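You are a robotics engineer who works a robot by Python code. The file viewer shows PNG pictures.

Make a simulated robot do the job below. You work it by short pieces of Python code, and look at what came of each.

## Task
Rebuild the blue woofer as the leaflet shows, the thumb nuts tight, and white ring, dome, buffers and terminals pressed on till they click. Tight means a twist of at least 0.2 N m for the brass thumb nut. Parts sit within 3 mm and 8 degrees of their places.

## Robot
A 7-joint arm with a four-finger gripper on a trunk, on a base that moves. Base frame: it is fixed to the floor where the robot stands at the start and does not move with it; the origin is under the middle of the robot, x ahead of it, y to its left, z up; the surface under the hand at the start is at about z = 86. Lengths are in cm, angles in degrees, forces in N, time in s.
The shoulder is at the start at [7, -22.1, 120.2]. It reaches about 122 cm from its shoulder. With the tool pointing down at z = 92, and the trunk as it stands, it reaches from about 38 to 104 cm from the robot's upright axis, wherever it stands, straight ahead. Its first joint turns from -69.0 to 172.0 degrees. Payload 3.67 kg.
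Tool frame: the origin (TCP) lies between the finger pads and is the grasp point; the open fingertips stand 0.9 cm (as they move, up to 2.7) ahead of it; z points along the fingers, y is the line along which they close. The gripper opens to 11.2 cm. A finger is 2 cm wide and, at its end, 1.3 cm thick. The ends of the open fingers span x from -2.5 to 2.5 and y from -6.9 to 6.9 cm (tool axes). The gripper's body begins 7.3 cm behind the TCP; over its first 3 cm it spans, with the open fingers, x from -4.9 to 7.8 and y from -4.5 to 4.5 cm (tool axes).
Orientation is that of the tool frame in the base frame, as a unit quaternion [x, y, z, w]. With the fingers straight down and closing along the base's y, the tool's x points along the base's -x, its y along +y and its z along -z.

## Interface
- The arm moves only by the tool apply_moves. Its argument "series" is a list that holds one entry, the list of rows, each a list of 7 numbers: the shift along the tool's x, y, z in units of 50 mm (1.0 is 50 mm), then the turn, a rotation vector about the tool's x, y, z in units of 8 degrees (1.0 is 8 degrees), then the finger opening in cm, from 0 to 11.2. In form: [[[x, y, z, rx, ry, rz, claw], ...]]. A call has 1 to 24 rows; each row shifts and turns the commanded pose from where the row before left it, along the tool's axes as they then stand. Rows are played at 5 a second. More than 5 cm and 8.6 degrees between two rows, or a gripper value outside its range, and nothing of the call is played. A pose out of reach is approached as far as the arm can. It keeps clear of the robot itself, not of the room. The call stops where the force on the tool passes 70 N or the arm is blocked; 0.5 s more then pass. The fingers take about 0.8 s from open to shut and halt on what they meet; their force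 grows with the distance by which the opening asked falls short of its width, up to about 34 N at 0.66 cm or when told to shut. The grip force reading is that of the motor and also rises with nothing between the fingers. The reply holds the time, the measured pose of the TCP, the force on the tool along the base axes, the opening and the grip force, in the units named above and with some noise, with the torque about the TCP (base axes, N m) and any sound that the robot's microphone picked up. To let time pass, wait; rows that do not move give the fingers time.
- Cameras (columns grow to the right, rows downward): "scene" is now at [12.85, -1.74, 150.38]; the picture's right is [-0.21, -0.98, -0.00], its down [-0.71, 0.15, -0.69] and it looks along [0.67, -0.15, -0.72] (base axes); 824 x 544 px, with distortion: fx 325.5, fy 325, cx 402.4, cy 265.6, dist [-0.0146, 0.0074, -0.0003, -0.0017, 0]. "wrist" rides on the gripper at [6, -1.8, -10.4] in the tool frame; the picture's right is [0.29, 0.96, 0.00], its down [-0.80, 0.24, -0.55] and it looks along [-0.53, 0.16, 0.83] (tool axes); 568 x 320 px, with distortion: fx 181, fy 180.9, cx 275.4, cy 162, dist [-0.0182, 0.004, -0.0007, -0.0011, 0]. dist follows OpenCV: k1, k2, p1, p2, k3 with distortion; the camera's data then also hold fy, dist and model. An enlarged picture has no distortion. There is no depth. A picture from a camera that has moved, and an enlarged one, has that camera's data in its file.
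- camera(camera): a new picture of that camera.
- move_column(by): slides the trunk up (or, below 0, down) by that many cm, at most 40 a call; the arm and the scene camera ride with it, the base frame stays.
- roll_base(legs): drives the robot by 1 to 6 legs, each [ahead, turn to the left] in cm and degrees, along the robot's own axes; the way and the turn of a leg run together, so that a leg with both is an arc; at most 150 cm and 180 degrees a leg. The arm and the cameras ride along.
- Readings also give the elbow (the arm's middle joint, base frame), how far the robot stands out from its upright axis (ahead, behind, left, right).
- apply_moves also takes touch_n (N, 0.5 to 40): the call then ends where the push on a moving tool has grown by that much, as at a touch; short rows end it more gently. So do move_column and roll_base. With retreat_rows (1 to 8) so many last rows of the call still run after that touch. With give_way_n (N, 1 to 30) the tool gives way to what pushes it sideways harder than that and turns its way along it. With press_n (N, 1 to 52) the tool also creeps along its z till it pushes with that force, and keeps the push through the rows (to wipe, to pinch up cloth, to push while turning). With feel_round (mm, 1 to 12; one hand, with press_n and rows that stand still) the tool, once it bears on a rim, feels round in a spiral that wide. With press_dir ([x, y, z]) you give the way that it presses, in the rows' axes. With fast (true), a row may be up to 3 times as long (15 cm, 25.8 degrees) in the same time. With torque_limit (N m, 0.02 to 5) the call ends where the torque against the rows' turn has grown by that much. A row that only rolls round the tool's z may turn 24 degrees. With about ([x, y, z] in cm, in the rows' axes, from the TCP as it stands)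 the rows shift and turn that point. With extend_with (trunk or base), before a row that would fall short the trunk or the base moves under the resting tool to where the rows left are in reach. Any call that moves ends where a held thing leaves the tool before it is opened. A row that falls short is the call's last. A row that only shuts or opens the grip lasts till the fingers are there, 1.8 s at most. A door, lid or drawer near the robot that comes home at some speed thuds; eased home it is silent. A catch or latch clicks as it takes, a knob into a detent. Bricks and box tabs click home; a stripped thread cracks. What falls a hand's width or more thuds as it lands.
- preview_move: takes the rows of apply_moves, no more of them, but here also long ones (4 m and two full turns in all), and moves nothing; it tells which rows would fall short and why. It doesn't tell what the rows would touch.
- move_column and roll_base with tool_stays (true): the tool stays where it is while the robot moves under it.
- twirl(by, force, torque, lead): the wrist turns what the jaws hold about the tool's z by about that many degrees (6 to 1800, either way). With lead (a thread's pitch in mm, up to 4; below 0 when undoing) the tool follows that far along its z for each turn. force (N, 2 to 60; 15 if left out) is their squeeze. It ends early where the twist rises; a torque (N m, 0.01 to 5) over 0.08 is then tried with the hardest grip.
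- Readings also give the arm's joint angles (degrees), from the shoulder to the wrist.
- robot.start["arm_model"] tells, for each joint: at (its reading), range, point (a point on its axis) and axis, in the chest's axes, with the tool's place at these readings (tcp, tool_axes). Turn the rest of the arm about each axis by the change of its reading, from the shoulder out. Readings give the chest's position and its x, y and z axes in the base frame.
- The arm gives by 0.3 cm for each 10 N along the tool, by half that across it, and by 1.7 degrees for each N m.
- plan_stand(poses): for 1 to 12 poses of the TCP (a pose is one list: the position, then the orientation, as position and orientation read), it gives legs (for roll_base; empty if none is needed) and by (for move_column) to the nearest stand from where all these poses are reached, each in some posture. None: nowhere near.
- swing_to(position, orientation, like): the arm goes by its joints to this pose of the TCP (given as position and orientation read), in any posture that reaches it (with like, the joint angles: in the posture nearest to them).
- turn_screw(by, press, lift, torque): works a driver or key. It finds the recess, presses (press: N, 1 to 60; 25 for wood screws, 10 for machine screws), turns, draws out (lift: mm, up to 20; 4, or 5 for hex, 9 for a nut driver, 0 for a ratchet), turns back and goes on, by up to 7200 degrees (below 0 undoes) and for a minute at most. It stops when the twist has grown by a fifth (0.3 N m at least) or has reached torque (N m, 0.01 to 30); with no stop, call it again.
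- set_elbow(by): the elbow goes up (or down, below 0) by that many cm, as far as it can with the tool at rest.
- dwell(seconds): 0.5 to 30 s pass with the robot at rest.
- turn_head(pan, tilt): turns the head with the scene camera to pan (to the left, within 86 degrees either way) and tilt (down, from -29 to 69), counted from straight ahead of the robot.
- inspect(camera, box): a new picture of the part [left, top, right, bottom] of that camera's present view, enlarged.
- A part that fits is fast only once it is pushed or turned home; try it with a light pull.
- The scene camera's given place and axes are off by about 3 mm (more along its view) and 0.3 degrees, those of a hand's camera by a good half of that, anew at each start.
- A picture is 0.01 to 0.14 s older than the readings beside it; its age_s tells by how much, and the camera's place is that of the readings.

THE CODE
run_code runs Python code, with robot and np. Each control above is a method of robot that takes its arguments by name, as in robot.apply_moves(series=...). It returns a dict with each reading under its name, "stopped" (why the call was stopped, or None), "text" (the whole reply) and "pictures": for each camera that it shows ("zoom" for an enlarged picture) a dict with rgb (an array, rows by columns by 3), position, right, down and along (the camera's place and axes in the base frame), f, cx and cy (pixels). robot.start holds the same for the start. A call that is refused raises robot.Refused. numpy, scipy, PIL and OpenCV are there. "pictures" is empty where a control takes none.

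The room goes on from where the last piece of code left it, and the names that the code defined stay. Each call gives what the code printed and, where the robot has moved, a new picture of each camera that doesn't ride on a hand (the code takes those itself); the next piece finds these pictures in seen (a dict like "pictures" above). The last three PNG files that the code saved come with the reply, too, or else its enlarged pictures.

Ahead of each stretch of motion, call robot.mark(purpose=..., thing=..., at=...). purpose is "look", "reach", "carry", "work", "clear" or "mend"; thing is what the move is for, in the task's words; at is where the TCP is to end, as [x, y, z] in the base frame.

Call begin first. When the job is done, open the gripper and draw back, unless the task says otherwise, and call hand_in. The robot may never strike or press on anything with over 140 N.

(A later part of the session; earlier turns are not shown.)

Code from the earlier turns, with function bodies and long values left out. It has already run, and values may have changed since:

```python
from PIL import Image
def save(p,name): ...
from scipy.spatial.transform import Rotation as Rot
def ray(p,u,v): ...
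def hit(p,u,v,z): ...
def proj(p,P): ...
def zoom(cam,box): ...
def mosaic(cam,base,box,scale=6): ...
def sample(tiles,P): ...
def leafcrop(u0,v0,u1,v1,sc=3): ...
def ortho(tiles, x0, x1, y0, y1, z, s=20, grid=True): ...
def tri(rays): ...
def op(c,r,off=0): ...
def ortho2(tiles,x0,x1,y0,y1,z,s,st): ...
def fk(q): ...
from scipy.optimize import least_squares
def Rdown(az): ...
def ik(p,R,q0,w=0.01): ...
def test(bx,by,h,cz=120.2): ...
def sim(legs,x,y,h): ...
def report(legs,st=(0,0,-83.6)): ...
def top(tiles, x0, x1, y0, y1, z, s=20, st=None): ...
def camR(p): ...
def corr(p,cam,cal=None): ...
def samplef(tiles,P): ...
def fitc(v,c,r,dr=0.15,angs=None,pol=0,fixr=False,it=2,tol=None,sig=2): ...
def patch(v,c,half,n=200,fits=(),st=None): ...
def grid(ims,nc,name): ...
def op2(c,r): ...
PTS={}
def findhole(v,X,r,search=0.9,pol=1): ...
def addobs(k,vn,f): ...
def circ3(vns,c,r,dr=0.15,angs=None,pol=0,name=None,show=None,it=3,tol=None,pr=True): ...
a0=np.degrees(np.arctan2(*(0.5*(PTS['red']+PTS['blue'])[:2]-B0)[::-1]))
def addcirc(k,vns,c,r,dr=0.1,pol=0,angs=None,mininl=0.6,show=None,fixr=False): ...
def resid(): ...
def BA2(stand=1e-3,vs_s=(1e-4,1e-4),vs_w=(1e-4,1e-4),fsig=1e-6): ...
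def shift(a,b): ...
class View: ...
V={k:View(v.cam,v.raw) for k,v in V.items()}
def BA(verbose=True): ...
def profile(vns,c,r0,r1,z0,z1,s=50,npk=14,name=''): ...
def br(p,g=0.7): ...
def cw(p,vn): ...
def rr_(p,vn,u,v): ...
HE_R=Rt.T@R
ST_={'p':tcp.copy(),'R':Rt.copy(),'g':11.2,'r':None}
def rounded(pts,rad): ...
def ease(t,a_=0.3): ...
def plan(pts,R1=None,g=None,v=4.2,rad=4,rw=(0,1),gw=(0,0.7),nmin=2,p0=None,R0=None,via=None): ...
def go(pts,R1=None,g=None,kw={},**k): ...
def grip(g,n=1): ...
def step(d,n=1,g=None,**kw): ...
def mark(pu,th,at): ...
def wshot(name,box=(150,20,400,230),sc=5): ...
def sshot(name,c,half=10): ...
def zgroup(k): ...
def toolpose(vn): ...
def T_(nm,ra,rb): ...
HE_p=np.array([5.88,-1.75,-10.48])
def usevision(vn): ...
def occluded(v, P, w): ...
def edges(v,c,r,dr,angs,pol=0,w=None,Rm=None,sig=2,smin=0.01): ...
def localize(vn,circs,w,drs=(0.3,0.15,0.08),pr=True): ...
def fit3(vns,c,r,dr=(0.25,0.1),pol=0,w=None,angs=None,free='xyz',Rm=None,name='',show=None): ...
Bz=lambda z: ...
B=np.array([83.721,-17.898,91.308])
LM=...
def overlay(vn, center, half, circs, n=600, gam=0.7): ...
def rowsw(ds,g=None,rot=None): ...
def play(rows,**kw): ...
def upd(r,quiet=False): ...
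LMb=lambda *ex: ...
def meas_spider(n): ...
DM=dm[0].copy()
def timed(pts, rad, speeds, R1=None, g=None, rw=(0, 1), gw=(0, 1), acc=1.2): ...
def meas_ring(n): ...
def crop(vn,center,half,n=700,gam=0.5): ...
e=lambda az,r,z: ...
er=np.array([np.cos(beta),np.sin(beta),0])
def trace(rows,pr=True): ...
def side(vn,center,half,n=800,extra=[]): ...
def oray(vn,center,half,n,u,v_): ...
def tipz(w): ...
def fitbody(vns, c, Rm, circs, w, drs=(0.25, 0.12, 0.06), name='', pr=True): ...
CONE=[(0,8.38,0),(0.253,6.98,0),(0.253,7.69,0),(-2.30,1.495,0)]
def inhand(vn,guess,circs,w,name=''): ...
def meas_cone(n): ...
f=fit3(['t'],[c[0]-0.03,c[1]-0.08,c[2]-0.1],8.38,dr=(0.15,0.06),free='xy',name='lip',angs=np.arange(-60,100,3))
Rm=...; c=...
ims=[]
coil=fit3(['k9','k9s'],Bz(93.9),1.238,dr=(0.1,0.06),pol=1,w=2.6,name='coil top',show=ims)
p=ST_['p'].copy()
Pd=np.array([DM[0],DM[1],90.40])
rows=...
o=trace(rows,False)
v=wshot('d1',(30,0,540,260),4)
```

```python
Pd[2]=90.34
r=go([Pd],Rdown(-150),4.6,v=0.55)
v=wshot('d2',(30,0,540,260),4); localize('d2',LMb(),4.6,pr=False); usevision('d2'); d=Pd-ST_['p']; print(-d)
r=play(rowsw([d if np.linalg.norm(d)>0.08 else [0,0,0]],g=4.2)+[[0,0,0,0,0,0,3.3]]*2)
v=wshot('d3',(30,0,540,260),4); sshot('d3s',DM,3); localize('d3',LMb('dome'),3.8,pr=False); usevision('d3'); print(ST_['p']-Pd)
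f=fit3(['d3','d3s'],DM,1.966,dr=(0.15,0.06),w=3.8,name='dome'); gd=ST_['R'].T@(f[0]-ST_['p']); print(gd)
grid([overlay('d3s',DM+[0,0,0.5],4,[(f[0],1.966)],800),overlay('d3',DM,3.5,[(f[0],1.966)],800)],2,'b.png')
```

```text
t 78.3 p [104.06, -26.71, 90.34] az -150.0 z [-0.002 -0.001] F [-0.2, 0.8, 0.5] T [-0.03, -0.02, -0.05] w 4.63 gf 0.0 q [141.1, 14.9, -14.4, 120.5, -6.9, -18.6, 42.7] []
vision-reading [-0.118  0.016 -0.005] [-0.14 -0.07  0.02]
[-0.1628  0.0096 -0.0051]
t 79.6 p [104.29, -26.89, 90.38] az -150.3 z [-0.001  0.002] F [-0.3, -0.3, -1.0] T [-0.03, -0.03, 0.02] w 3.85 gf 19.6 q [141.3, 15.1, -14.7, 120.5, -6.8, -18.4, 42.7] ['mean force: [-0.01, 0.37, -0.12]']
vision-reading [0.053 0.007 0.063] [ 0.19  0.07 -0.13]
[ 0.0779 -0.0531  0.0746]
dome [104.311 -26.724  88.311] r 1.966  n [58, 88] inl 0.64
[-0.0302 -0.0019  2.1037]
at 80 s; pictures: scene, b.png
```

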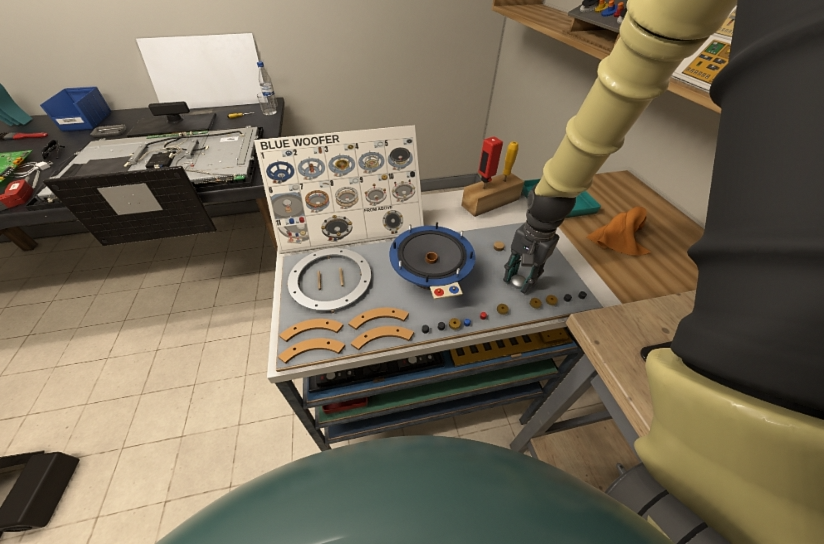

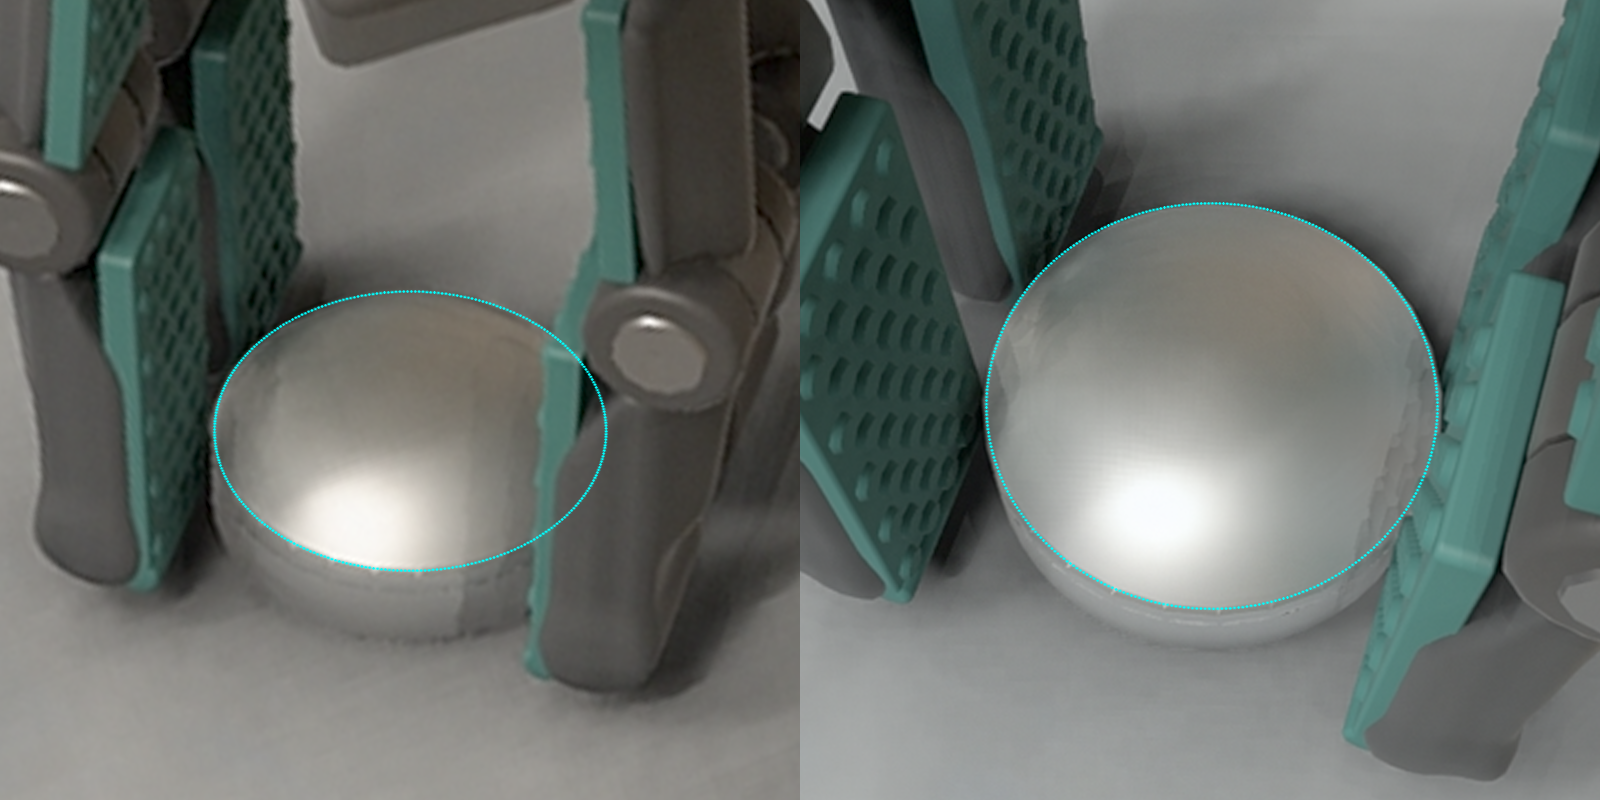

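```python
LM.pop('dome'); CT=coil[0].copy(); p=ST_['p'].copy()
mark('carry','dome',[CT[0],CT[1],96.4])
rows=timed([[p[0],p[1],102.5],[CT[0],CT[1],102.5],[CT[0],CT[1],97.6]],[6,4],[(0,2),(5,4),(-9,4),(-0.01,1.3)],Rdown(-150))
r=play(rows)
def meas_dome(n):
    v=wshot(n,(30,0,540,260),4); sshot(n+'s',Bz(94.5),3)
    localize(n,LMb(),3.85); usevision(n); p_,R_=ST_['p'],ST_['R']
    f=fit3([n,n+'s'],p_+R_@gd,1.966,dr=(0.12,0.06),w=3.8,name='dome'); print('tool',p_,R_[:,2],'dome err',(f[0]-CT).round(3),'by grip',(p_+R_@gd-CT).round(3))
    grid([overlay(n+'s',Bz(94.5),4,[(f[0],1.966)],800),overlay(n,Bz(94.5),3.5,[(f[0],1.966)],800)],2,'b.png'); return f[0]
dc=meas_dome('d4')
```

```text
t 82.8 p [83.71, -17.8, 97.58] az -150.2 z [0.004 0.001] F [0.2, -0.8, 0.5] T [0.05, 0.01, 0.01] w 3.85 gf 19.2 q [144.0, -1.9, 0.6, 115.2, 2.0, -28.7, 57.0] []
d4 dv [-0.1    0.019 -0.154 -0.033 -0.025 -0.058] sd [0.003 0.006 0.002 0.021 0.006 0.004] [(10.37, 42, 0.007, 0.9), (8.47, 51, 0.003, 1.0), (1.1, 13, 0.005, 1.0), (0.35, 24, 0.008, 1.0), (0.35, 24, 0.011, 1.0), (0.33, 24, 0.001, 1.0), (0.33, 24, 0.002, 0.9), (0.33, 24, -0.0, 1.0), (np.float64(7.98), 28, 0.005, 0.9), (np.float64(10.39), 32, -0.002, 1.0), (6.98, 58, -0.0, 0.9), (7.69, 61, -0.006, 1.0)]
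vision-reading [-0.008  0.028 -0.034] [ 0.02 -0.14 -0.18]
dome [ 83.69 -17.86  95.53] r 1.966  n [57, 78] inl 0.54
tool [ 83.6802 -17.831   97.5596] [ 0.0036  0.0006 -1.    ] dome err [0.012 0.024 1.603] by grip [0.036 0.068 1.529]
at 83 s; pictures: scene, b.png
```

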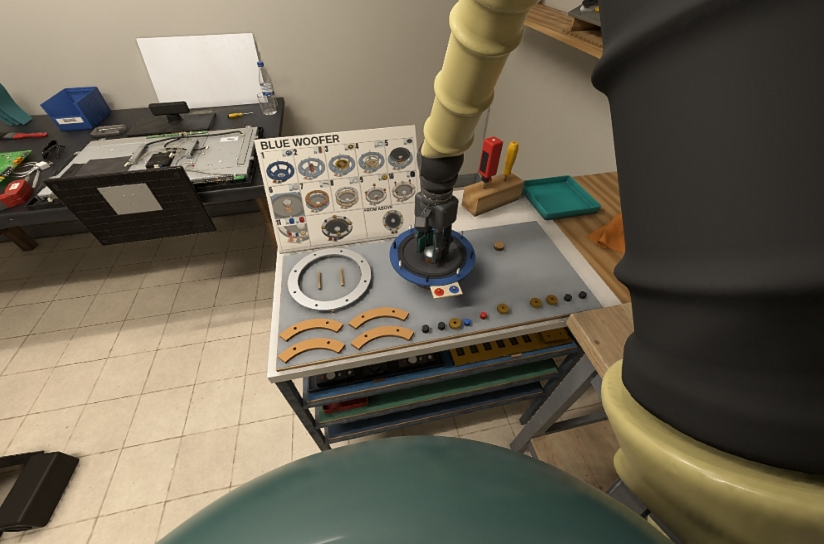

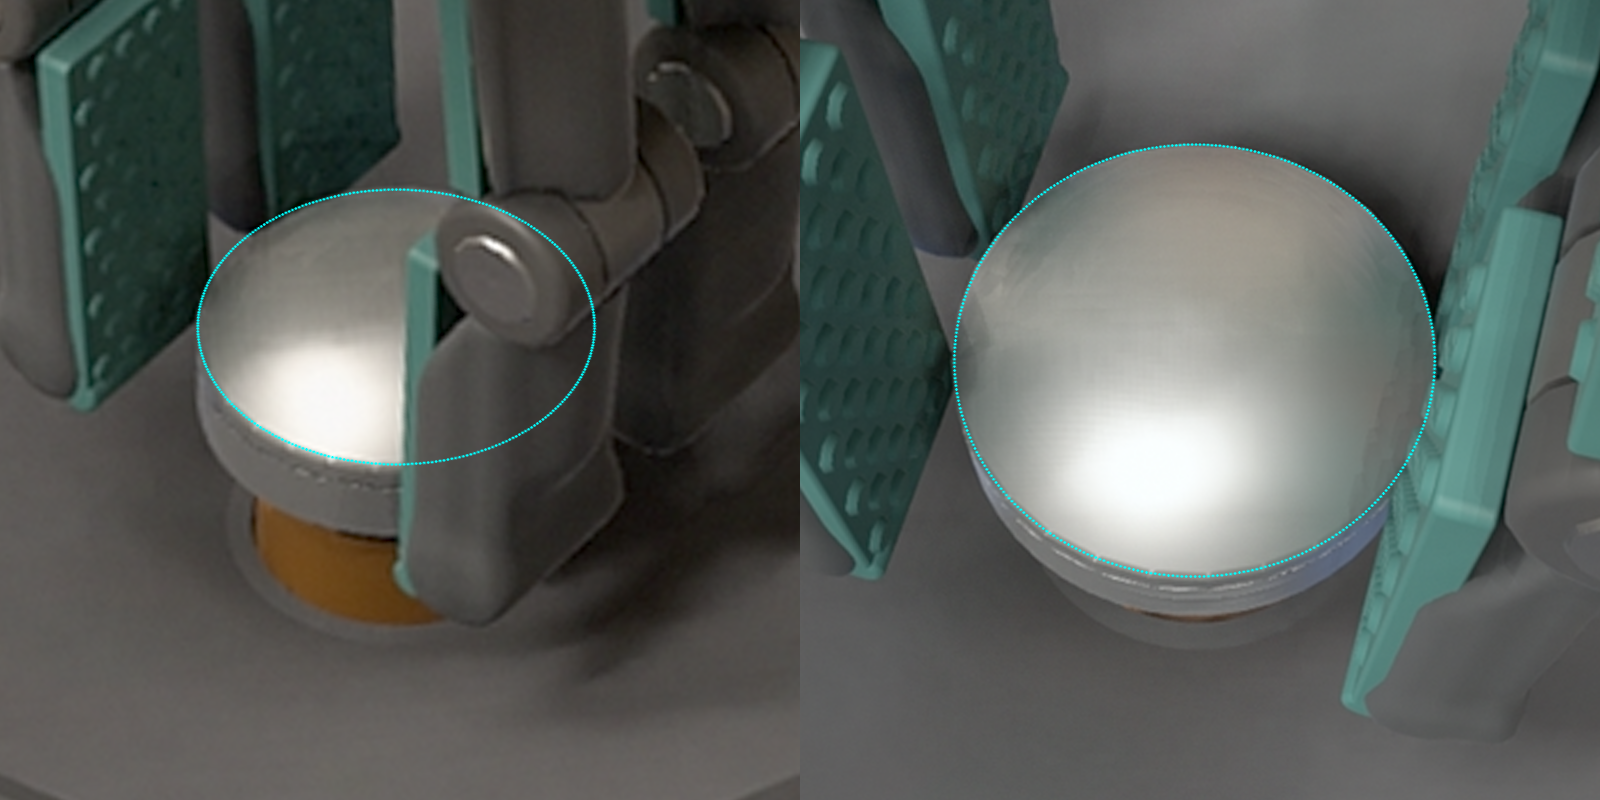

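```python
mark('work','dome',[CT[0],CT[1],96.4])
r=play(rowsw([[-0.01,-0.05,-0.25],[0,0,-0.2]]+[[0,0,-0.13]]*11),touch_n=8)
dc=meas_dome('d5')
```

```text
t 85.8 p [83.49, -17.84, 96.3] az -150.2 z [0.004 0.001] F [-0.2, -0.6, 1.0] T [0.02, 0.02, 0.04] w 3.85 gf 19.4 q [142.8, -2.0, 0.6, 115.3, 2.2, -27.4, 56.8] ['heard: snap', "stopped in row 13: the force on the tool changed by as much as was asked; the commanded pose now lies on the row's line, as far along as the tool got"]
d5 dv [-0.062  0.051 -0.077  0.137 -0.066 -0.063] sd [0.003 0.007 0.002 0.023 0.007 0.005] [(10.37, 42, 0.007, 1.0), (8.47, 49, 0.0, 1.0), (1.1, 11, 0.012, 1.0), (0.35, 24, 0.008, 1.0), (0.35, 24, -0.017, 0.5), (0.33, 24, -0.0, 1.0), (0.33, 24, 0.004, 1.0), (0.33, 23, -0.004, 0.9), (np.float64(7.98), 25, 0.007, 0.9), (np.float64(10.39), 30, -0.001, 0.9), (6.98, 58, 0.007, 0.9), (7.69, 61, -0.002, 1.0)]
vision-reading [ 0.15  -0.045 -0.006] [-0.07  0.09 -0.07]
dome [ 83.668 -17.877  94.205] r 1.966  n [57, 81] inl 0.62
tool [ 83.6401 -17.885   96.2945] [ 0.0023 -0.0002 -1.    ] dome err [-0.01   0.008  0.278] by grip [-0.006  0.012  0.264]
at 86 s; pictures: scene, b.png
```

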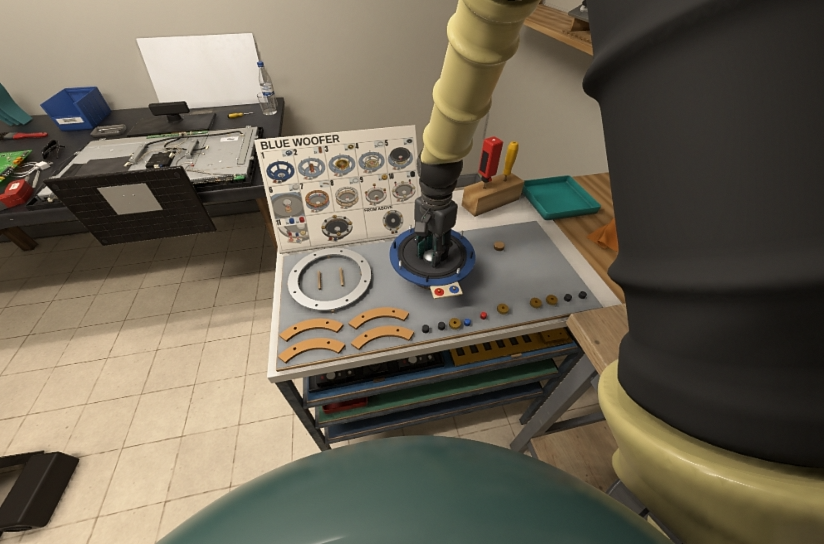

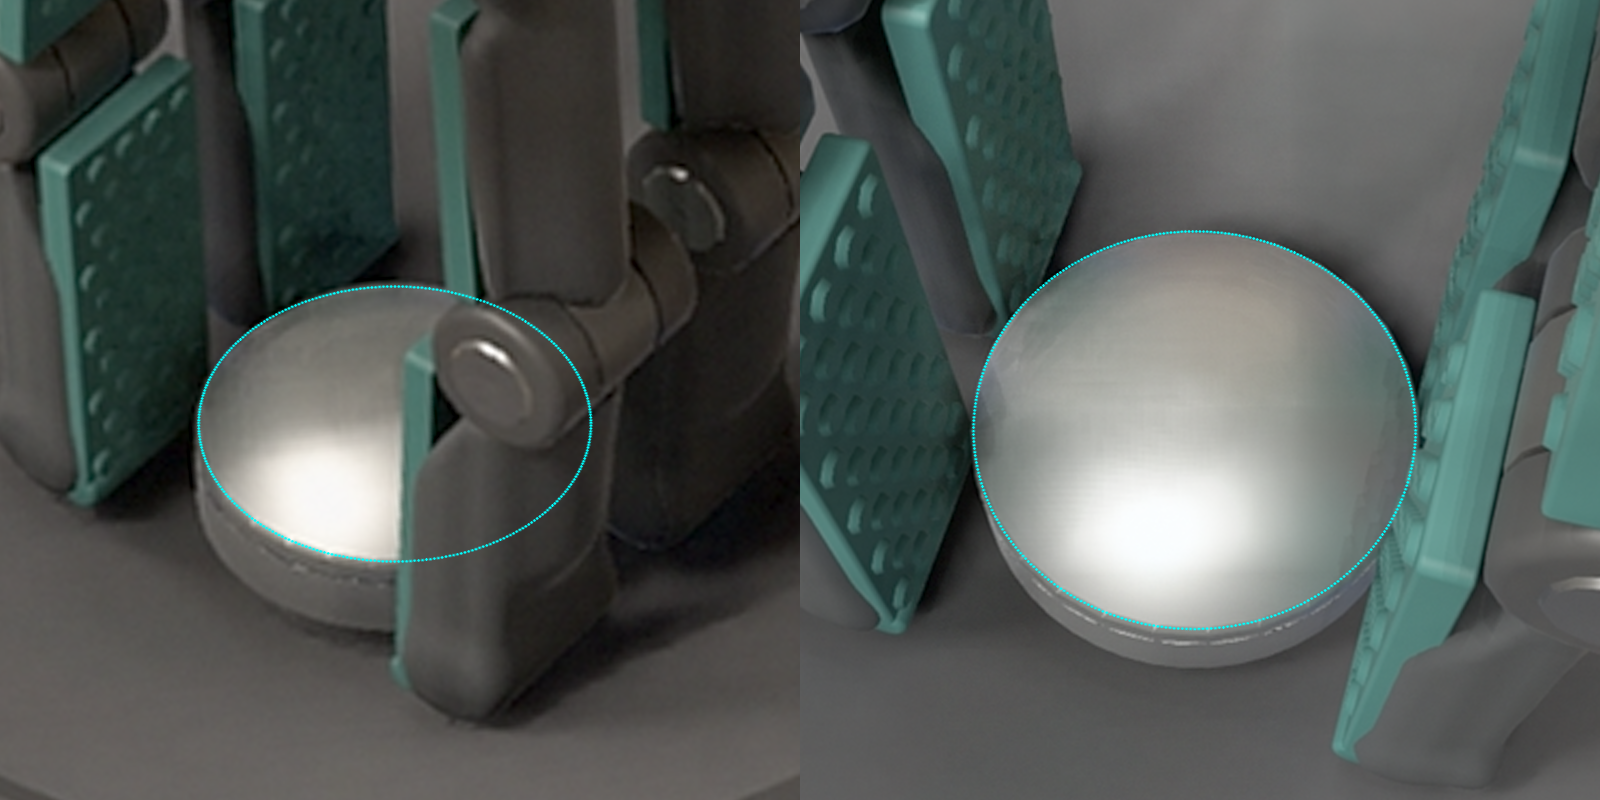

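```python
wv={'c1':4.5,'c3':2.56,'c4':2.56,'p4':3.5,'p5':3.5,'r3':10.45,'d4':3.85,'d5':3.85,'k9':2.6,'w3':11.2,'w0':11.2}
def visible(vn,X,w):
    v=V[vn]; o,R=v.pose(); d=R.T@(X-o)
    if d[2]<0.5*np.linalg.norm(d): return False
    u=proj(v.t[-1],X) if hasattr(v,'full') else None
    if u is not None and not(8<u[0]<560 and 8<u[1]<300): return False
    return not occluded(v,X[None],w)[0]
ims=[]; STUD={}
for i in range(8):
    an=np.radians(a0+22.5+45*i); z=97.6 if i%2==0 else 97.0; r_=0.2 if i%2==0 else 0.148
    X=np.r_[B[:2]+9.32*np.array([np.cos(an),np.sin(an)]),z]
    vs=[k for k,w in wv.items() if visible(k,X,w) and (X-V[k].o)[2]/np.linalg.norm(X-V[k].o)<-0.55]
    f=fit3(vs,X,r_,dr=(0.06,0.04),name='%d %s'%(i,vs)); STUD[i]=f[0]
    d=f[0]-B; print('    R %.3f az %.2f'%(np.hypot(*d[:2]),np.degrees(np.arctan2(d[1],d[0]))-22.5-45*i))
    for k in vs[:3]: ims.append(overlay(k,f[0],0.5,[(f[0],r_)],150))
grid(ims,10,'a.png')
G={}
for nm,(ka,kb) in dict(UL=('g5','g1'),LL=('g6','g2'),UR=('g3','g7'),LR=('g4','g8')).items():
    a_,b_=PTS[ka],PTS[kb]; t_=(b_-a_)/np.linalg.norm(b_-a_); n_=np.array([-t_[1],t_[0],0]); cg=(a_+b_)/2-n_*np.linalg.norm(b_-a_)/2/np.tan(np.radians(22.5))
    G[nm]=(cg,np.degrees(np.arctan2(n_[1],n_[0])),ka,kb); print(nm,cg,G[nm][1],np.linalg.norm(b_-a_))
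    an=np.arange(55,120,2)
    fit3(['s3','w3'],cg,10.39,dr=(0.1,0.06),angs=an,free='xy',name='  outer'); fit3(['s3','w3'],cg,7.98,dr=(0.1,0.06),angs=an,free='xy',name='  inner')
```

```text
0 ['c1', 'd4', 'd5', 'w3'] [ 86.74  -26.683  97.607] r 0.200  n [90, 90, 88, 90] inl 0.91
    R 9.289 az -93.53
1 ['c3', 'c4', 'p4', 'p5', 'w3'] [ 92.047 -21.976  97.144] r 0.148  n [90, 90, 90, 90, 90] inl 0.70
    R 9.271 az -93.59
2 ['r3'] [ 92.562 -14.788  97.518] r 0.200  n [90] inl 0.96
    R 9.372 az -93.12
Traceback (most recent call last):
  File "code72", line 14, in <module>
    f=fit3(vs,X,r_,dr=(0.06,0.04),name='%d %s'%(i,vs)); STUD[i]=f[0]
  File "code37", line 51, in fit3
    x0=np.r_[c,r,0,0]; x=least_squares(f,x0,loss='soft_l1',f_scale=0.015).x; s=least_squares(f,x,loss='cauchy',f_scale=0.015); c,r,Rm=un(s.x)
                         ~~~~~~~~~~~~~^^^^^^^^^^^^^^^^^^^^^^^^^^^^^^^^^^^
  File "code37", line 50, in f
    return np.r_[np.concatenate([np.linalg.norm(o+d*(((c_-o)@n)/(d@n))[:,None]-c_,axis=1)-r_ for o,d in E]),1e-3*(x-x0)]
                 ~~~~~~~~~~~~~~^^^^^^^^^^^^^^^^^^^^^^^^^^^^^^^^^^^^^^^^^^^^^^^^^^^^^^^^^^^^^^^^^^^^^^^^^^^^
ValueError: need at least one array to concatenate
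at 86 s; pictures: none, as the robot has not moved
```

```python
ims=[]; STUD={}
for i in range(8):
    an=np.radians(a0+22.5+45*i); z=97.6 if i%2==0 else 97.02; r_=0.2 if i%2==0 else 0.148
    X=np.r_[B[:2]+9.29*np.array([np.cos(an),np.sin(an)]),z]
    vs=[k for k,w in wv.items() if visible(k,X,w) and (X-V[k].o)[2]/np.linalg.norm(X-V[k].o)<-0.5]
    if not vs: print(i,'none'); continue
    f=fit3(vs,X,r_,dr=(0.05,0.04),name='%d %s'%(i,vs),free='xyz' if len(vs)>2 else 'xy'); STUD[i]=f[0]
    d=f[0]-B; print('    R %.3f az %.2f'%(np.hypot(*d[:2]),(np.degrees(np.arctan2(d[1],d[0]))-22.5-45*i+180)%360-180))
    for k in (vs[:3]+['s3']): ims.append(overlay(k,f[0],0.5,[(f[0],r_)],150))
grid(ims,10,'a.png')
G={}
for nm,(ka,kb) in dict(UL=('g5','g1'),LL=('g6','g2'),UR=('g3','g7'),LR=('g4','g8')).items():
    a_,b_=PTS[ka],PTS[kb]; t_=(b_-a_)/np.linalg.norm(b_-a_); n_=np.array([-t_[1],t_[0],0]); cg=(a_+b_)/2-n_*np.linalg.norm(b_-a_)/2/np.tan(np.radians(22.5))
    G[nm]=(cg,np.degrees(np.arctan2(n_[1],n_[0])),ka,kb); print(nm,cg,G[nm][1],np.linalg.norm(b_-a_))
    an=np.arange(55,120,2)
    fit3(['s3','w3'],cg,10.39,dr=(0.1,0.06),angs=an,free='xy',name='  outer'); fit3(['s3','w3'],cg,7.98,dr=(0.1,0.06),angs=an,free='xy',name='  inner')
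```

```text
0 ['c1', 'd4', 'd5', 'k9', 'w3'] [ 86.741 -26.682  97.607] r 0.200  n [90, 89, 88, 90, 90] inl 0.91
    R 9.289 az -93.53
1 ['c3', 'c4', 'p4', 'p5', 'k9', 'w3'] [ 92.095 -21.958  97.051] r 0.148  n [90, 90, 90, 89, 67, 90] inl 0.73
    R 9.306 az -93.37
2 ['r3'] [ 92.508 -14.879  97.6  ] r 0.200  n [90] inl 0.96
    R 9.291 az -93.54
3 none
4 ['k9', 'w3'] [80.712 -9.101 97.6  ] r 0.200  n [90, 90] inl 0.87
    R 9.297 az -93.61
5 ['d4', 'd5', 'k9', 'w3', 'w0'] [ 75.377 -13.807  97.088] r 0.148  n [85, 84, 90, 90, 90] inl 0.78
    R 9.293 az -93.62
6 ['c3', 'c4', 'p4', 'p5', 'w3'] [ 74.937 -20.913  97.615] r 0.200  n [90, 90, 90, 90, 90] inl 1.00
    R 9.287 az -93.56
7 ['c3', 'c4', 'p4', 'p5', 'r3', 'w3'] [ 79.61  -26.248  97.082] r 0.148  n [90, 90, 90, 90, 83, 90] inl 0.89
    R 9.307 az -93.71
UL [ 52.2365 -34.774   88.1238] 86.44453356205698 7.11941834517033
  outer [ 52.228 -34.866  88.124] r 10.390  n [33, 33] inl 1.00
  inner [ 52.248 -34.768  88.124] r 7.980  n [33, 33] inl 1.00
LL [ 51.9199 -39.9564  88.1212] 86.46107202906597 7.114636155745429
  outer [ 51.918 -40.052  88.121] r 10.390  n [33, 33] inl 0.98
  inner [ 51.926 -39.951  88.121] r 7.980  n [33, 33] inl 1.00
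UR [ 67.4035 -35.7043  88.1225] 86.46686488149543 7.111624884435008
  outer [ 67.4   -35.809  88.123] r 10.390  n [33, 33] inl 1.00
  inner [ 67.411 -35.708  88.123] r 7.980  n [33, 33] inl 1.00
LR [ 67.0802 -40.8946  88.1217] 86.46230017071153 7.115171997856669
  outer [ 67.074 -40.993  88.122] r 10.390  n [33, 33] inl 1.00
  inner [ 67.083 -40.888  88.122] r 7.980  n [33, 33] inl 1.00
at 86 s; pictures: a.png
```

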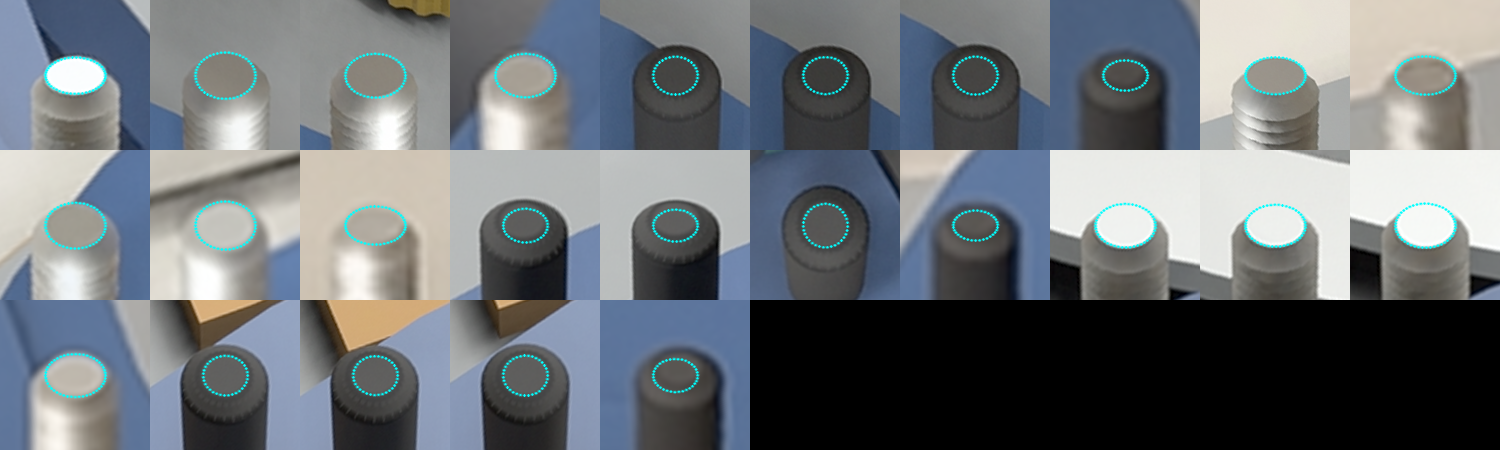

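```python
A0=-93.55; RS=9.292
def spos(i,z=None):
    an=np.radians(A0+22.5+45*i); return np.array([B[0]+RS*np.cos(an),B[1]+RS*np.sin(an),(97.61 if i%2==0 else 97.09) if z is None else z])
def Rz(a_): return Rot.from_euler('z',a_,degrees=True).as_matrix()
def boxes(w):
    t=tipz(w); yk=w/2+1.33; bx=[(np.array([-3.1,-4.5,-25]),np.array([3.1,4.5,-7.6]))]
    for s in (1,-1):
        for lo,hi in [([-2.6,w/2-0.08,t-5],[2.6,w/2+1.6,t+0.05]),([-2.8,yk-1.3,t-5.9],[2.8,yk+1.0,t-4.0]),([-3.0,1.8,-9],[3.0,3.8,-7.0])]+[([-2.6,2.8+(yk-2.8)*f-1.35,-8+(t+3)*f-0.9],[2.6,2.8+(yk-2.8)*f+1.0,-8+(t+3)*f+0.9]) for f in (0.25,0.5,0.75)]:
            lo,hi=np.array(lo,float),np.array(hi,float)
            if s<0: lo[1],hi[1]=-hi[1],-lo[1]
            bx.append((lo,hi))
    return bx
def occl(v,P,w):
    o,R=v.pose()
    if v.cam=='wrist': Rt_=R@HE_R.T; ot=HE_p; bx=boxes(w)
    else: Rt_=ST_['R']; ot=Rt_.T@(o-ST_['p']); bx=boxes(w)+[(np.array([3.5,-4,-14]),np.array([9,0.5,-9]))]
    d=(P-o)@Rt_; L=np.linalg.norm(d,axis=-1); d=d/L[...,None]; m=np.zeros(L.shape,bool)
    for lo,hi in bx:
        t1=(lo-ot)/d; t2=(hi-ot)/d; tn=np.minimum(t1,t2).max(-1); tf=np.maximum(t1,t2).min(-1); m|=(tn<tf)&(tf>0)&(tn<L)
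    return m
def fitrigid(vns,p,R,feats,w,drs=(0.22,0.12,0.06),name='',tilt=0.02,pr=True):
    # feats: (centre in body frame, r, pol, angles, weight)
    p=np.array(p,float); R0=R.copy()
    for dr in drs:
        E=[]
        for vn in vns:
            v=V[vn]; o,Rv=v.pose()
            for c_,r_,pol,an,wt in feats:
                d,X=edges(v,p+R@c_,r_,min(dr,0.75*r_),an,pol,None,R)
                if len(d) and w is not None: d=d[~occl(v,X,w)]
                E.append((o,d@Rv.T,np.array(c_),r_,wt))
        def f(x,raw=False):
            R_=Rot.from_rotvec(x[3:]).as_matrix()@R; n=R_[:,2]; out=[]
            for o,d,c_,r_,wt in E:
                cc_=x[:3]+R_@c_; out.append((np.linalg.norm(o+d*(((cc_-o)@n)/(d@n))[:,None]-cc_,axis=1)-r_)*(1 if raw else wt))
            if raw: return out
            return np.r_[np.concatenate(out),(n-R0[:,2])[:2]/tilt*0.015,(x[:3]-p)*0.005,x[5]*0.05]
        x=least_squares(f,np.r_[p,0,0,0],loss='soft_l1',f_scale=0.015).x; s=least_squares(f,x,loss='cauchy',f_scale=0.015); out=f(s.x,True)
        p=s.x[:3].copy(); R=Rot.from_rotvec(s.x[3:]).as_matrix()@R
    if pr: print(name,p.round(3),'n',R[:,2].round(4),'yaw %.2f'%np.degrees(np.arctan2(R[1,0],R[0,0])),[(len(o_),round(float(np.mean(abs(o_)<0.025)),1)) for o_ in out if len(o_)])
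    return p,R
# gasket body frame: origin at the grasp centre on its top face, x outward
HY=RS*np.cos(np.radians(22.5))-8.93; HX=RS*np.sin(np.radians(22.5))
GASK=[(np.array([HY,HX,0]),0.341,1,np.arange(0,360,8),1),(np.array([HY,-HX,0]),0.341,1,np.arange(0,360,8),1),(np.array([-8.93,0,0]),10.292,0,np.arange(-40,41,2),0.6),(np.array([-8.93,0,0]),7.98,0,np.arange(-40,41,2),0.6)]
def gpose(nm):
    cg,az=G[nm][:2]; R=Rz(az); return cg+R@[8.93,0,0],R
for i in range(0,8,2): LM['stud%d'%i]=(spos(i),0.2,0)
LM['dome']=(dc.copy(),1.966,0)
def travel(target,R1,g,zs,rad=(3,6),rw=(0.2,0.85),gw=(0.3,0.75),via=None,v=4.3,v0=1.6,v1=1.4):
    p0,R0,g0=ST_['p'],ST_['R'],ST_['g']; g=g0 if g is None else g; target=np.array(target,float)
    cv=rounded([p0,[p0[0],p0[1],max(zs,p0[2]+0.01)],[target[0],target[1],max(zs,target[2]+0.01)],target],list(rad)); sl=np.r_[0,np.cumsum(np.linalg.norm(np.diff(cv,axis=0),axis=1))]; L=sl[-1]
    s=np.linspace(0,L,2000); vv=np.minimum(np.minimum(v0+0.35*s,v1+0.35*(L-s)),v); vv=np.minimum(vv,np.sqrt(2*1.2*np.minimum(s,L-s))+0.05); t=np.r_[0,np.cumsum(np.diff(s)/(0.5*(vv[1:]+vv[:-1])))]
    rv=Rot.from_matrix(R1@R0.T).as_rotvec(); parts=None
    if via is not None:   # yaw by 'via' degrees, the small rest on top
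        parts=Rot.from_matrix(R1@(Rz(via)@R0).T).as_rotvec()
    ang=abs(via) if via is not None else np.degrees(np.linalg.norm(rv))
    for n in range(int(np.ceil(t[-1])),100):
        tt=np.arange(n+1)/n; si=np.interp(tt*t[-1],t,s); u_=ease((tt-rw[0])/(rw[1]-rw[0]),0.12)
        if ang*np.diff(u_).max()<=8.35: break
    P=np.stack([np.interp(si,sl,cv[:,k]) for k in range(3)],1)
    Rs=[(Rot.from_rotvec(rv*k).as_matrix()@R0 if via is None else Rot.from_rotvec(parts*k).as_matrix()@Rz(via*k)@R0) for k in u_]; Gs=g0+(g-g0)*np.clip((tt-gw[0])/(gw[1]-gw[0]),0,1)
    return [list(np.r_[Rs[i].T@(P[i+1]-P[i])/5,np.degrees(Rot.from_matrix(Rs[i].T@Rs[i+1]).as_rotvec())/8,Gs[i+1]]) for i in range(n)]
def look(n,w,ex=(),pr=False,box=(30,0,540,260)):
    v=wshot(n,box,4); localize(n,LMb(*ex),w,pr=pr); usevision(n); return v
p=ST_['p'].copy()
mark('clear','dome',[p[0],p[1],102])
r=grip(4.3)
gp,gR=gpose('UR'); Pg=gp+[0,0,2.11]; azg=G['UR'][1]+90-360
mark('reach','gasket',Pg)
rows=travel(Pg+[0,0,1.1],Rdown(azg),3.9,102.5,rw=(0.15,0.85)); o=trace(rows,False)
assert all((z>98.2) or (b_<8) or (a_>11.5) for z,a_,b_ in o); print(len(rows))
r=play(rows)
v=look('g1',3.9,pr=True); print(ST_['p']-Pg); save(v.full,'a.png'); save(zoom('scene',[375,205,495,295]),'c.png')
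```

```text
t 86.8 p [83.52, -17.83, 96.34] az -150.2 z [0.002 0.001] F [0.0, 0.1, 1.9] T [0.0, 0.02, 0.0] w 4.31 gf 0.1 q [142.9, -1.9, 0.6, 115.3, 2.2, -27.5, 56.8] ['mean force: [-0.16, -0.1, 2.26]']
11
t 90.0 p [67.88, -27.0, 91.29] az 177.0 z [ 0.004 -0.006] F [0.3, 0.1, -0.3] T [0.01, 0.0, 0.0] w 3.96 gf 0.1 q [143.3, -13.8, 13.5, 124.5, 8.9, -17.2, 100.4] []
g1 dv [ 0.01  -0.074 -0.119  0.107  0.119  0.071] sd [0.006 0.012 0.007 0.046 0.022 0.012] [(0.35, 24, 0.015, 1.0), (0.35, 24, 0.01, 1.0), (0.35, 24, 0.013, 1.0), (0.34, 24, 0.009, 1.0), (0.34, 24, 0.01, 1.0), (0.34, 24, 0.011, 1.0), (0.35, 24, -0.018, 0.6), (np.float64(7.98), 54, 0.004, 0.9), (np.float64(10.39), 51, -0.001, 0.9)]
vision-reading [ 0.029 -0.064  0.032] [-0.1   0.    0.31]
[ 0.0071 -0.1267  1.1191]
at 90 s; pictures: scene, a.png, c.png
```

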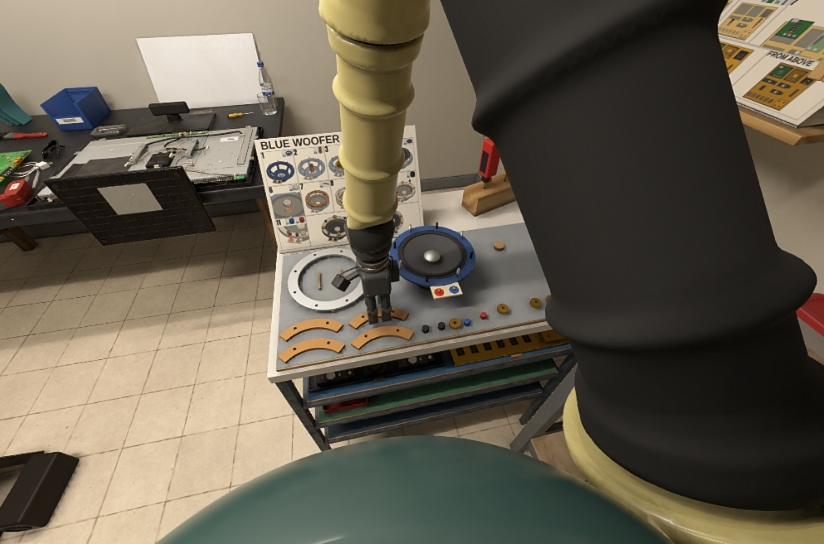

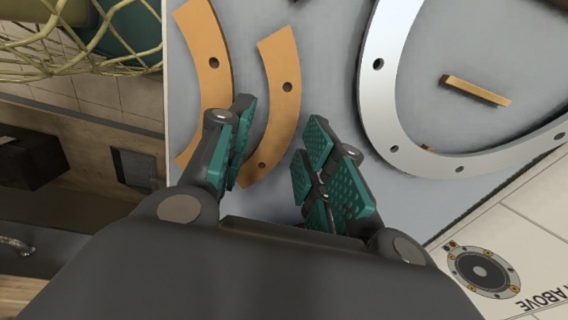

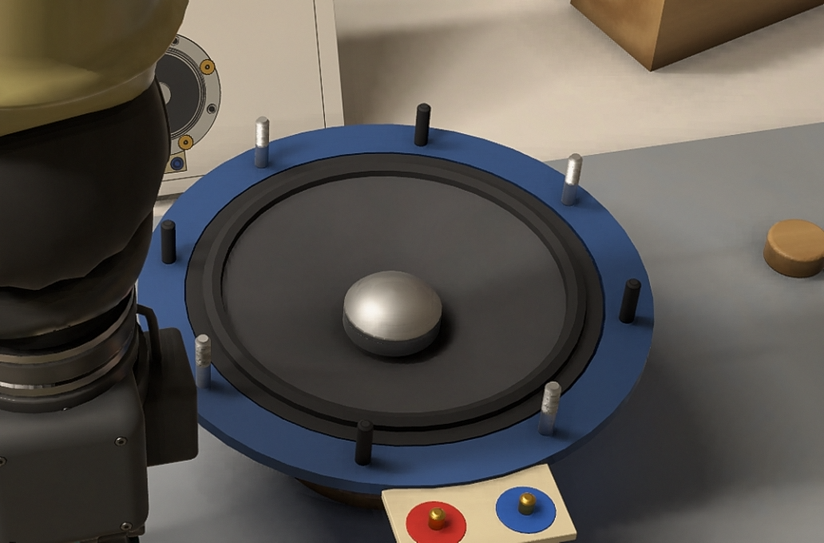

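```python
def grasp_gasket(nm,Pg,az,n):
    rows=plan([Pg],Rdown(az),3.4,v=0.6,nmin=3,gw=(0.3,1))
    r=play(rows+[[0,0,0,0,0,0,2.15]]*2)
    for k in G[nm][2:]: LM.pop(k,None)
    look(n,2.7); p_,R_=ST_['p'],ST_['R']; gp,gR=gpose(nm)
    p1,R1=fitrigid([n],gp,gR,GASK,2.7,name='gasket'); g=(R_.T@(p1-p_),R_.T@R1); print('in tool',g[0].round(3),g[1][:,2].round(3)); return g
def gtarget(az,z):
    R=Rz(az); return np.r_[B[:2],z]+R@[8.93,0,0],R
def tool_for(g,p,R,level=True):
    Rt_=R@g[1].T
    if level: Rt_=Rdown(np.degrees(np.arctan2(Rt_[1,0],Rt_[0,0])))
    return p-Rt_@g[0],Rt_
def meas_g(n,g,az,show=True):
    look(n,2.7); p_,R_=ST_['p'],ST_['R']; sshot(n+'s',p_+[0,0,-3],5)
    p1,R1=fitrigid([n,n+'s'],p_+R_@g[0],R_@g[1],GASK,2.7,name='gasket'); pt,Rt_=gtarget(az,p1[2])
    H=[p1+R1@(f[0]+[0,0,-0.8]) for f in GASK[:2]]; Ht=[pt+Rt_@f[0] for f in GASK[:2]]; e=[(h-t)[:2] for h,t in zip(H,Ht)]
    dy=(np.degrees(np.arctan2(R1[1,0],R1[0,0]))-az+180)%360-180
    print('hole errs',e[0].round(3),e[1].round(3),'yaw err %.2f'%dy,'bottom z %.2f'%(p1[2]-0.8))
    if show:
        cs=[(p1+R1@f[0],0.341) for f in GASK[:2]]; grid([overlay(n+'s',p1+[0,0,-0.5],7,cs,800),overlay(n,p1,6,cs,800)],2,'b.png')
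    return np.r_[(e[0]+e[1])/2,0],dy,p1[2]-0.8,(R_.T@(p1-p_),R_.T@R1)
gg=grasp_gasket('UR',Pg,azg,'g2')
azp=A0+180; pt,Rt_=gtarget(azp,98.85); T,RT=tool_for(gg,pt,Rt_)
mark('carry','gasket',T-[0,0,2.8])
r=play(travel(T,RT,None,103,rad=(7,2)))
e,dy,zb,gg=meas_g('g3',gg,azp)
```

```text
t 91.9 p [68.0, -26.86, 90.19] az 176.4 z [0.004 0.004] F [0.0, 0.2, 0.4] T [-0.02, 0.02, -0.01] w 2.69 gf 19.6 q [141.9, -14.2, 13.1, 124.4, 9.4, -15.5, 100.5] ['mean force: [0.0, -0.03, 0.06]']
vision-reading [ 0.051  0.001 -0.126] [ 0.11 -0.18 -0.03]
gasket [ 67.981 -26.769  88.139] n [-0.0002 -0.0091  1.    ] yaw 87.10 [(45, 1.0), (45, 1.0), (30, 1.0), (22, 1.0)]
in tool [0.048 0.033 1.955] [-0.005 -0.006 -1.   ]
t 94.9 p [84.47, -9.35, 100.68] az 175.5 z [-0.002  0.002] F [0.4, -0.8, -0.7] T [0.0, 0.03, 0.01] w 2.69 gf 19.5 q [140.8, -1.5, 0.3, 102.3, 1.6, -38.4, 91.1] []
vision-reading [ 0.002 -0.007 -0.036] [ 0.09  0.13 -0.15]
gasket [84.323 -9.085 98.753] n [0.0062 0.0018 1.    ] yaw 86.14 [(45, 1.0), (44, 0.9), (30, 1.0), (22, 1.0), (45, 1.0), (23, 1.0), (24, 0.5), (20, 0.9)]
hole errs [ 0.044 -0.082] [ 0.041 -0.121] yaw err -0.31 bottom z 97.95
at 95 s; pictures: scene, b.png
```

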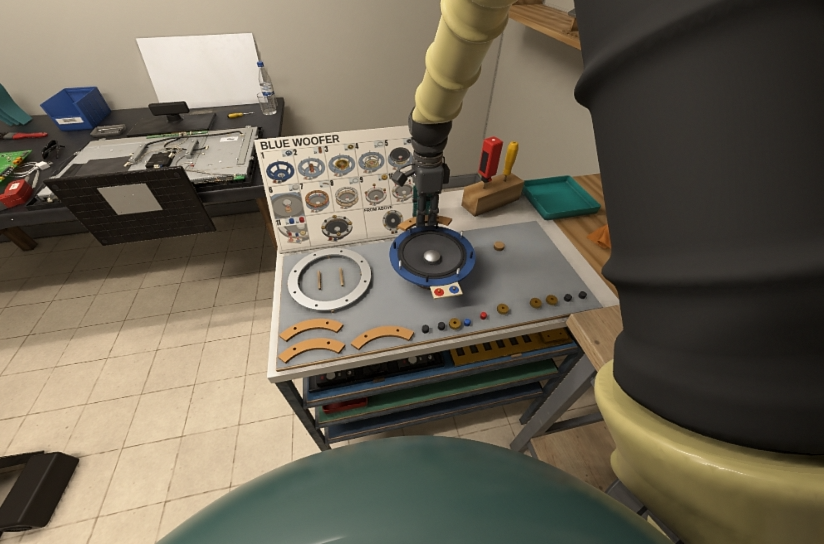

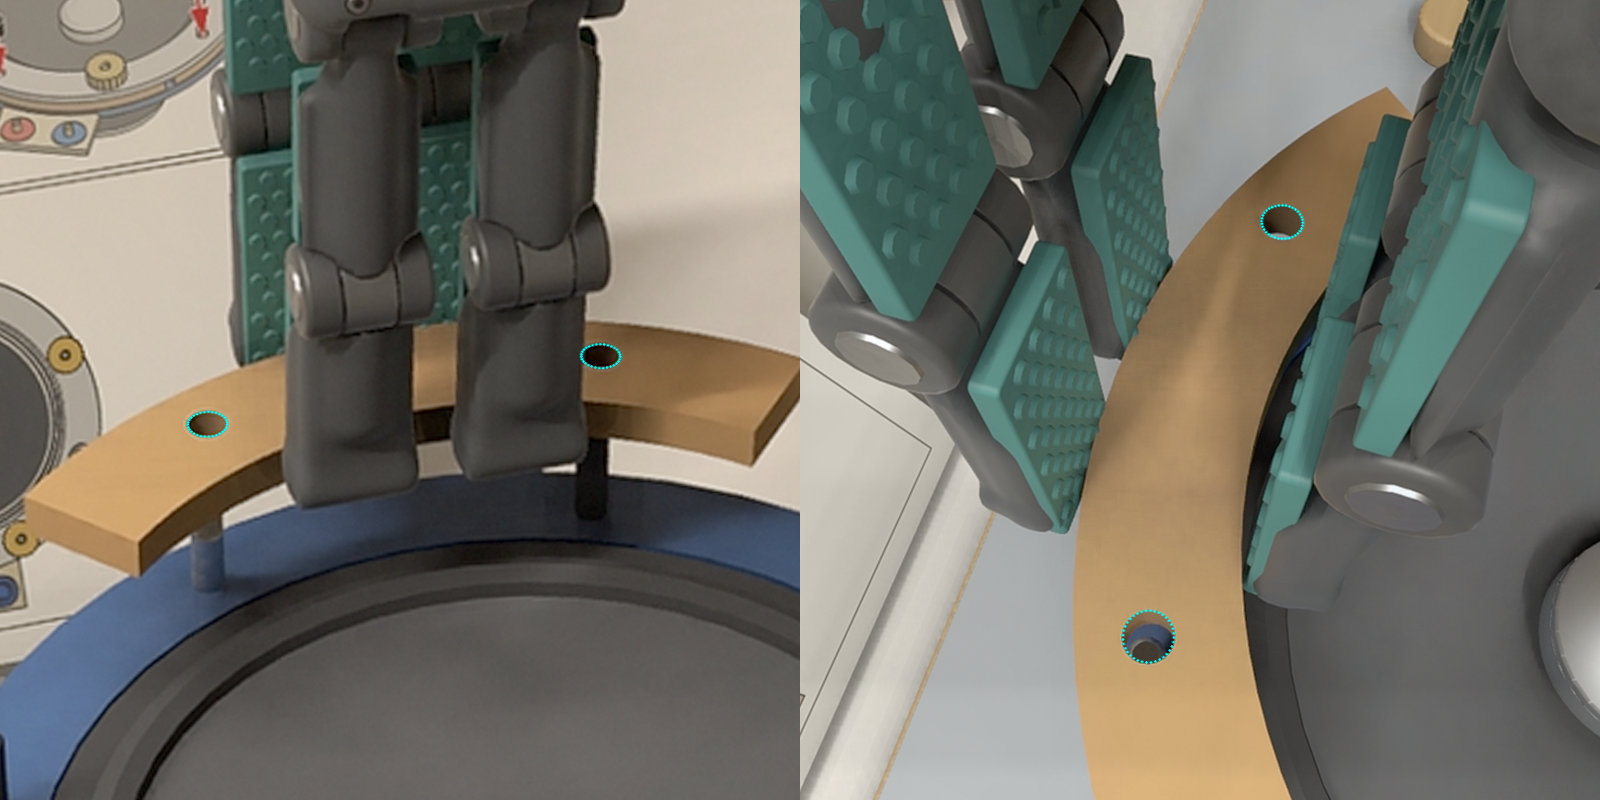

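```python
def lower_g(e,dy,zb,touch=7):
    d0=max(0.05,min(0.25,zb-97.61-0.12)); rest=zb-d0-95.11
    ds=[-e+[0,0,-d0]]+[[0,0,-0.22]]*4; rest-=0.88
    n=max(1,int(np.ceil((rest-0.5)/0.42))); ds+=[[0,0,-(rest-0.5)/n]]*n+[[0,0,-0.15]]*5
    return play(rowsw(ds,rot=[0,0,-dy]),touch_n=touch)
r=lower_g(e,dy,zb)
e,dy,zb,gg=meas_g('g4',gg,azp)
```

```text
t 98.1 p [84.4, -8.98, 98.23] az 176.0 z [-0.002  0.004] F [-0.1, -0.5, 1.2] T [-0.02, -0.01, 0.0] w 2.69 gf 19.2 q [138.6, -1.5, 0.2, 102.1, 1.8, -36.4, 90.5] ["stopped in row 13: the force on the tool changed by as much as was asked; the commanded pose now lies on the row's line, as far along as the tool got"]
vision-reading [-0.022 -0.03  -0.075] [-0.04  0.01  0.11]
gasket [84.332 -8.967 96.16 ] n [ 0.0047 -0.0031  1.    ] yaw 86.72 [(42, 0.8), (45, 0.7), (29, 0.8), (22, 1.0), (34, 0.8), (22, 0.8), (23, 0.6), (20, 0.9)]
hole errs [0.055 0.004] [0.057 0.037] yaw err 0.27 bottom z 95.36
at 98 s; pictures: scene, b.png
```

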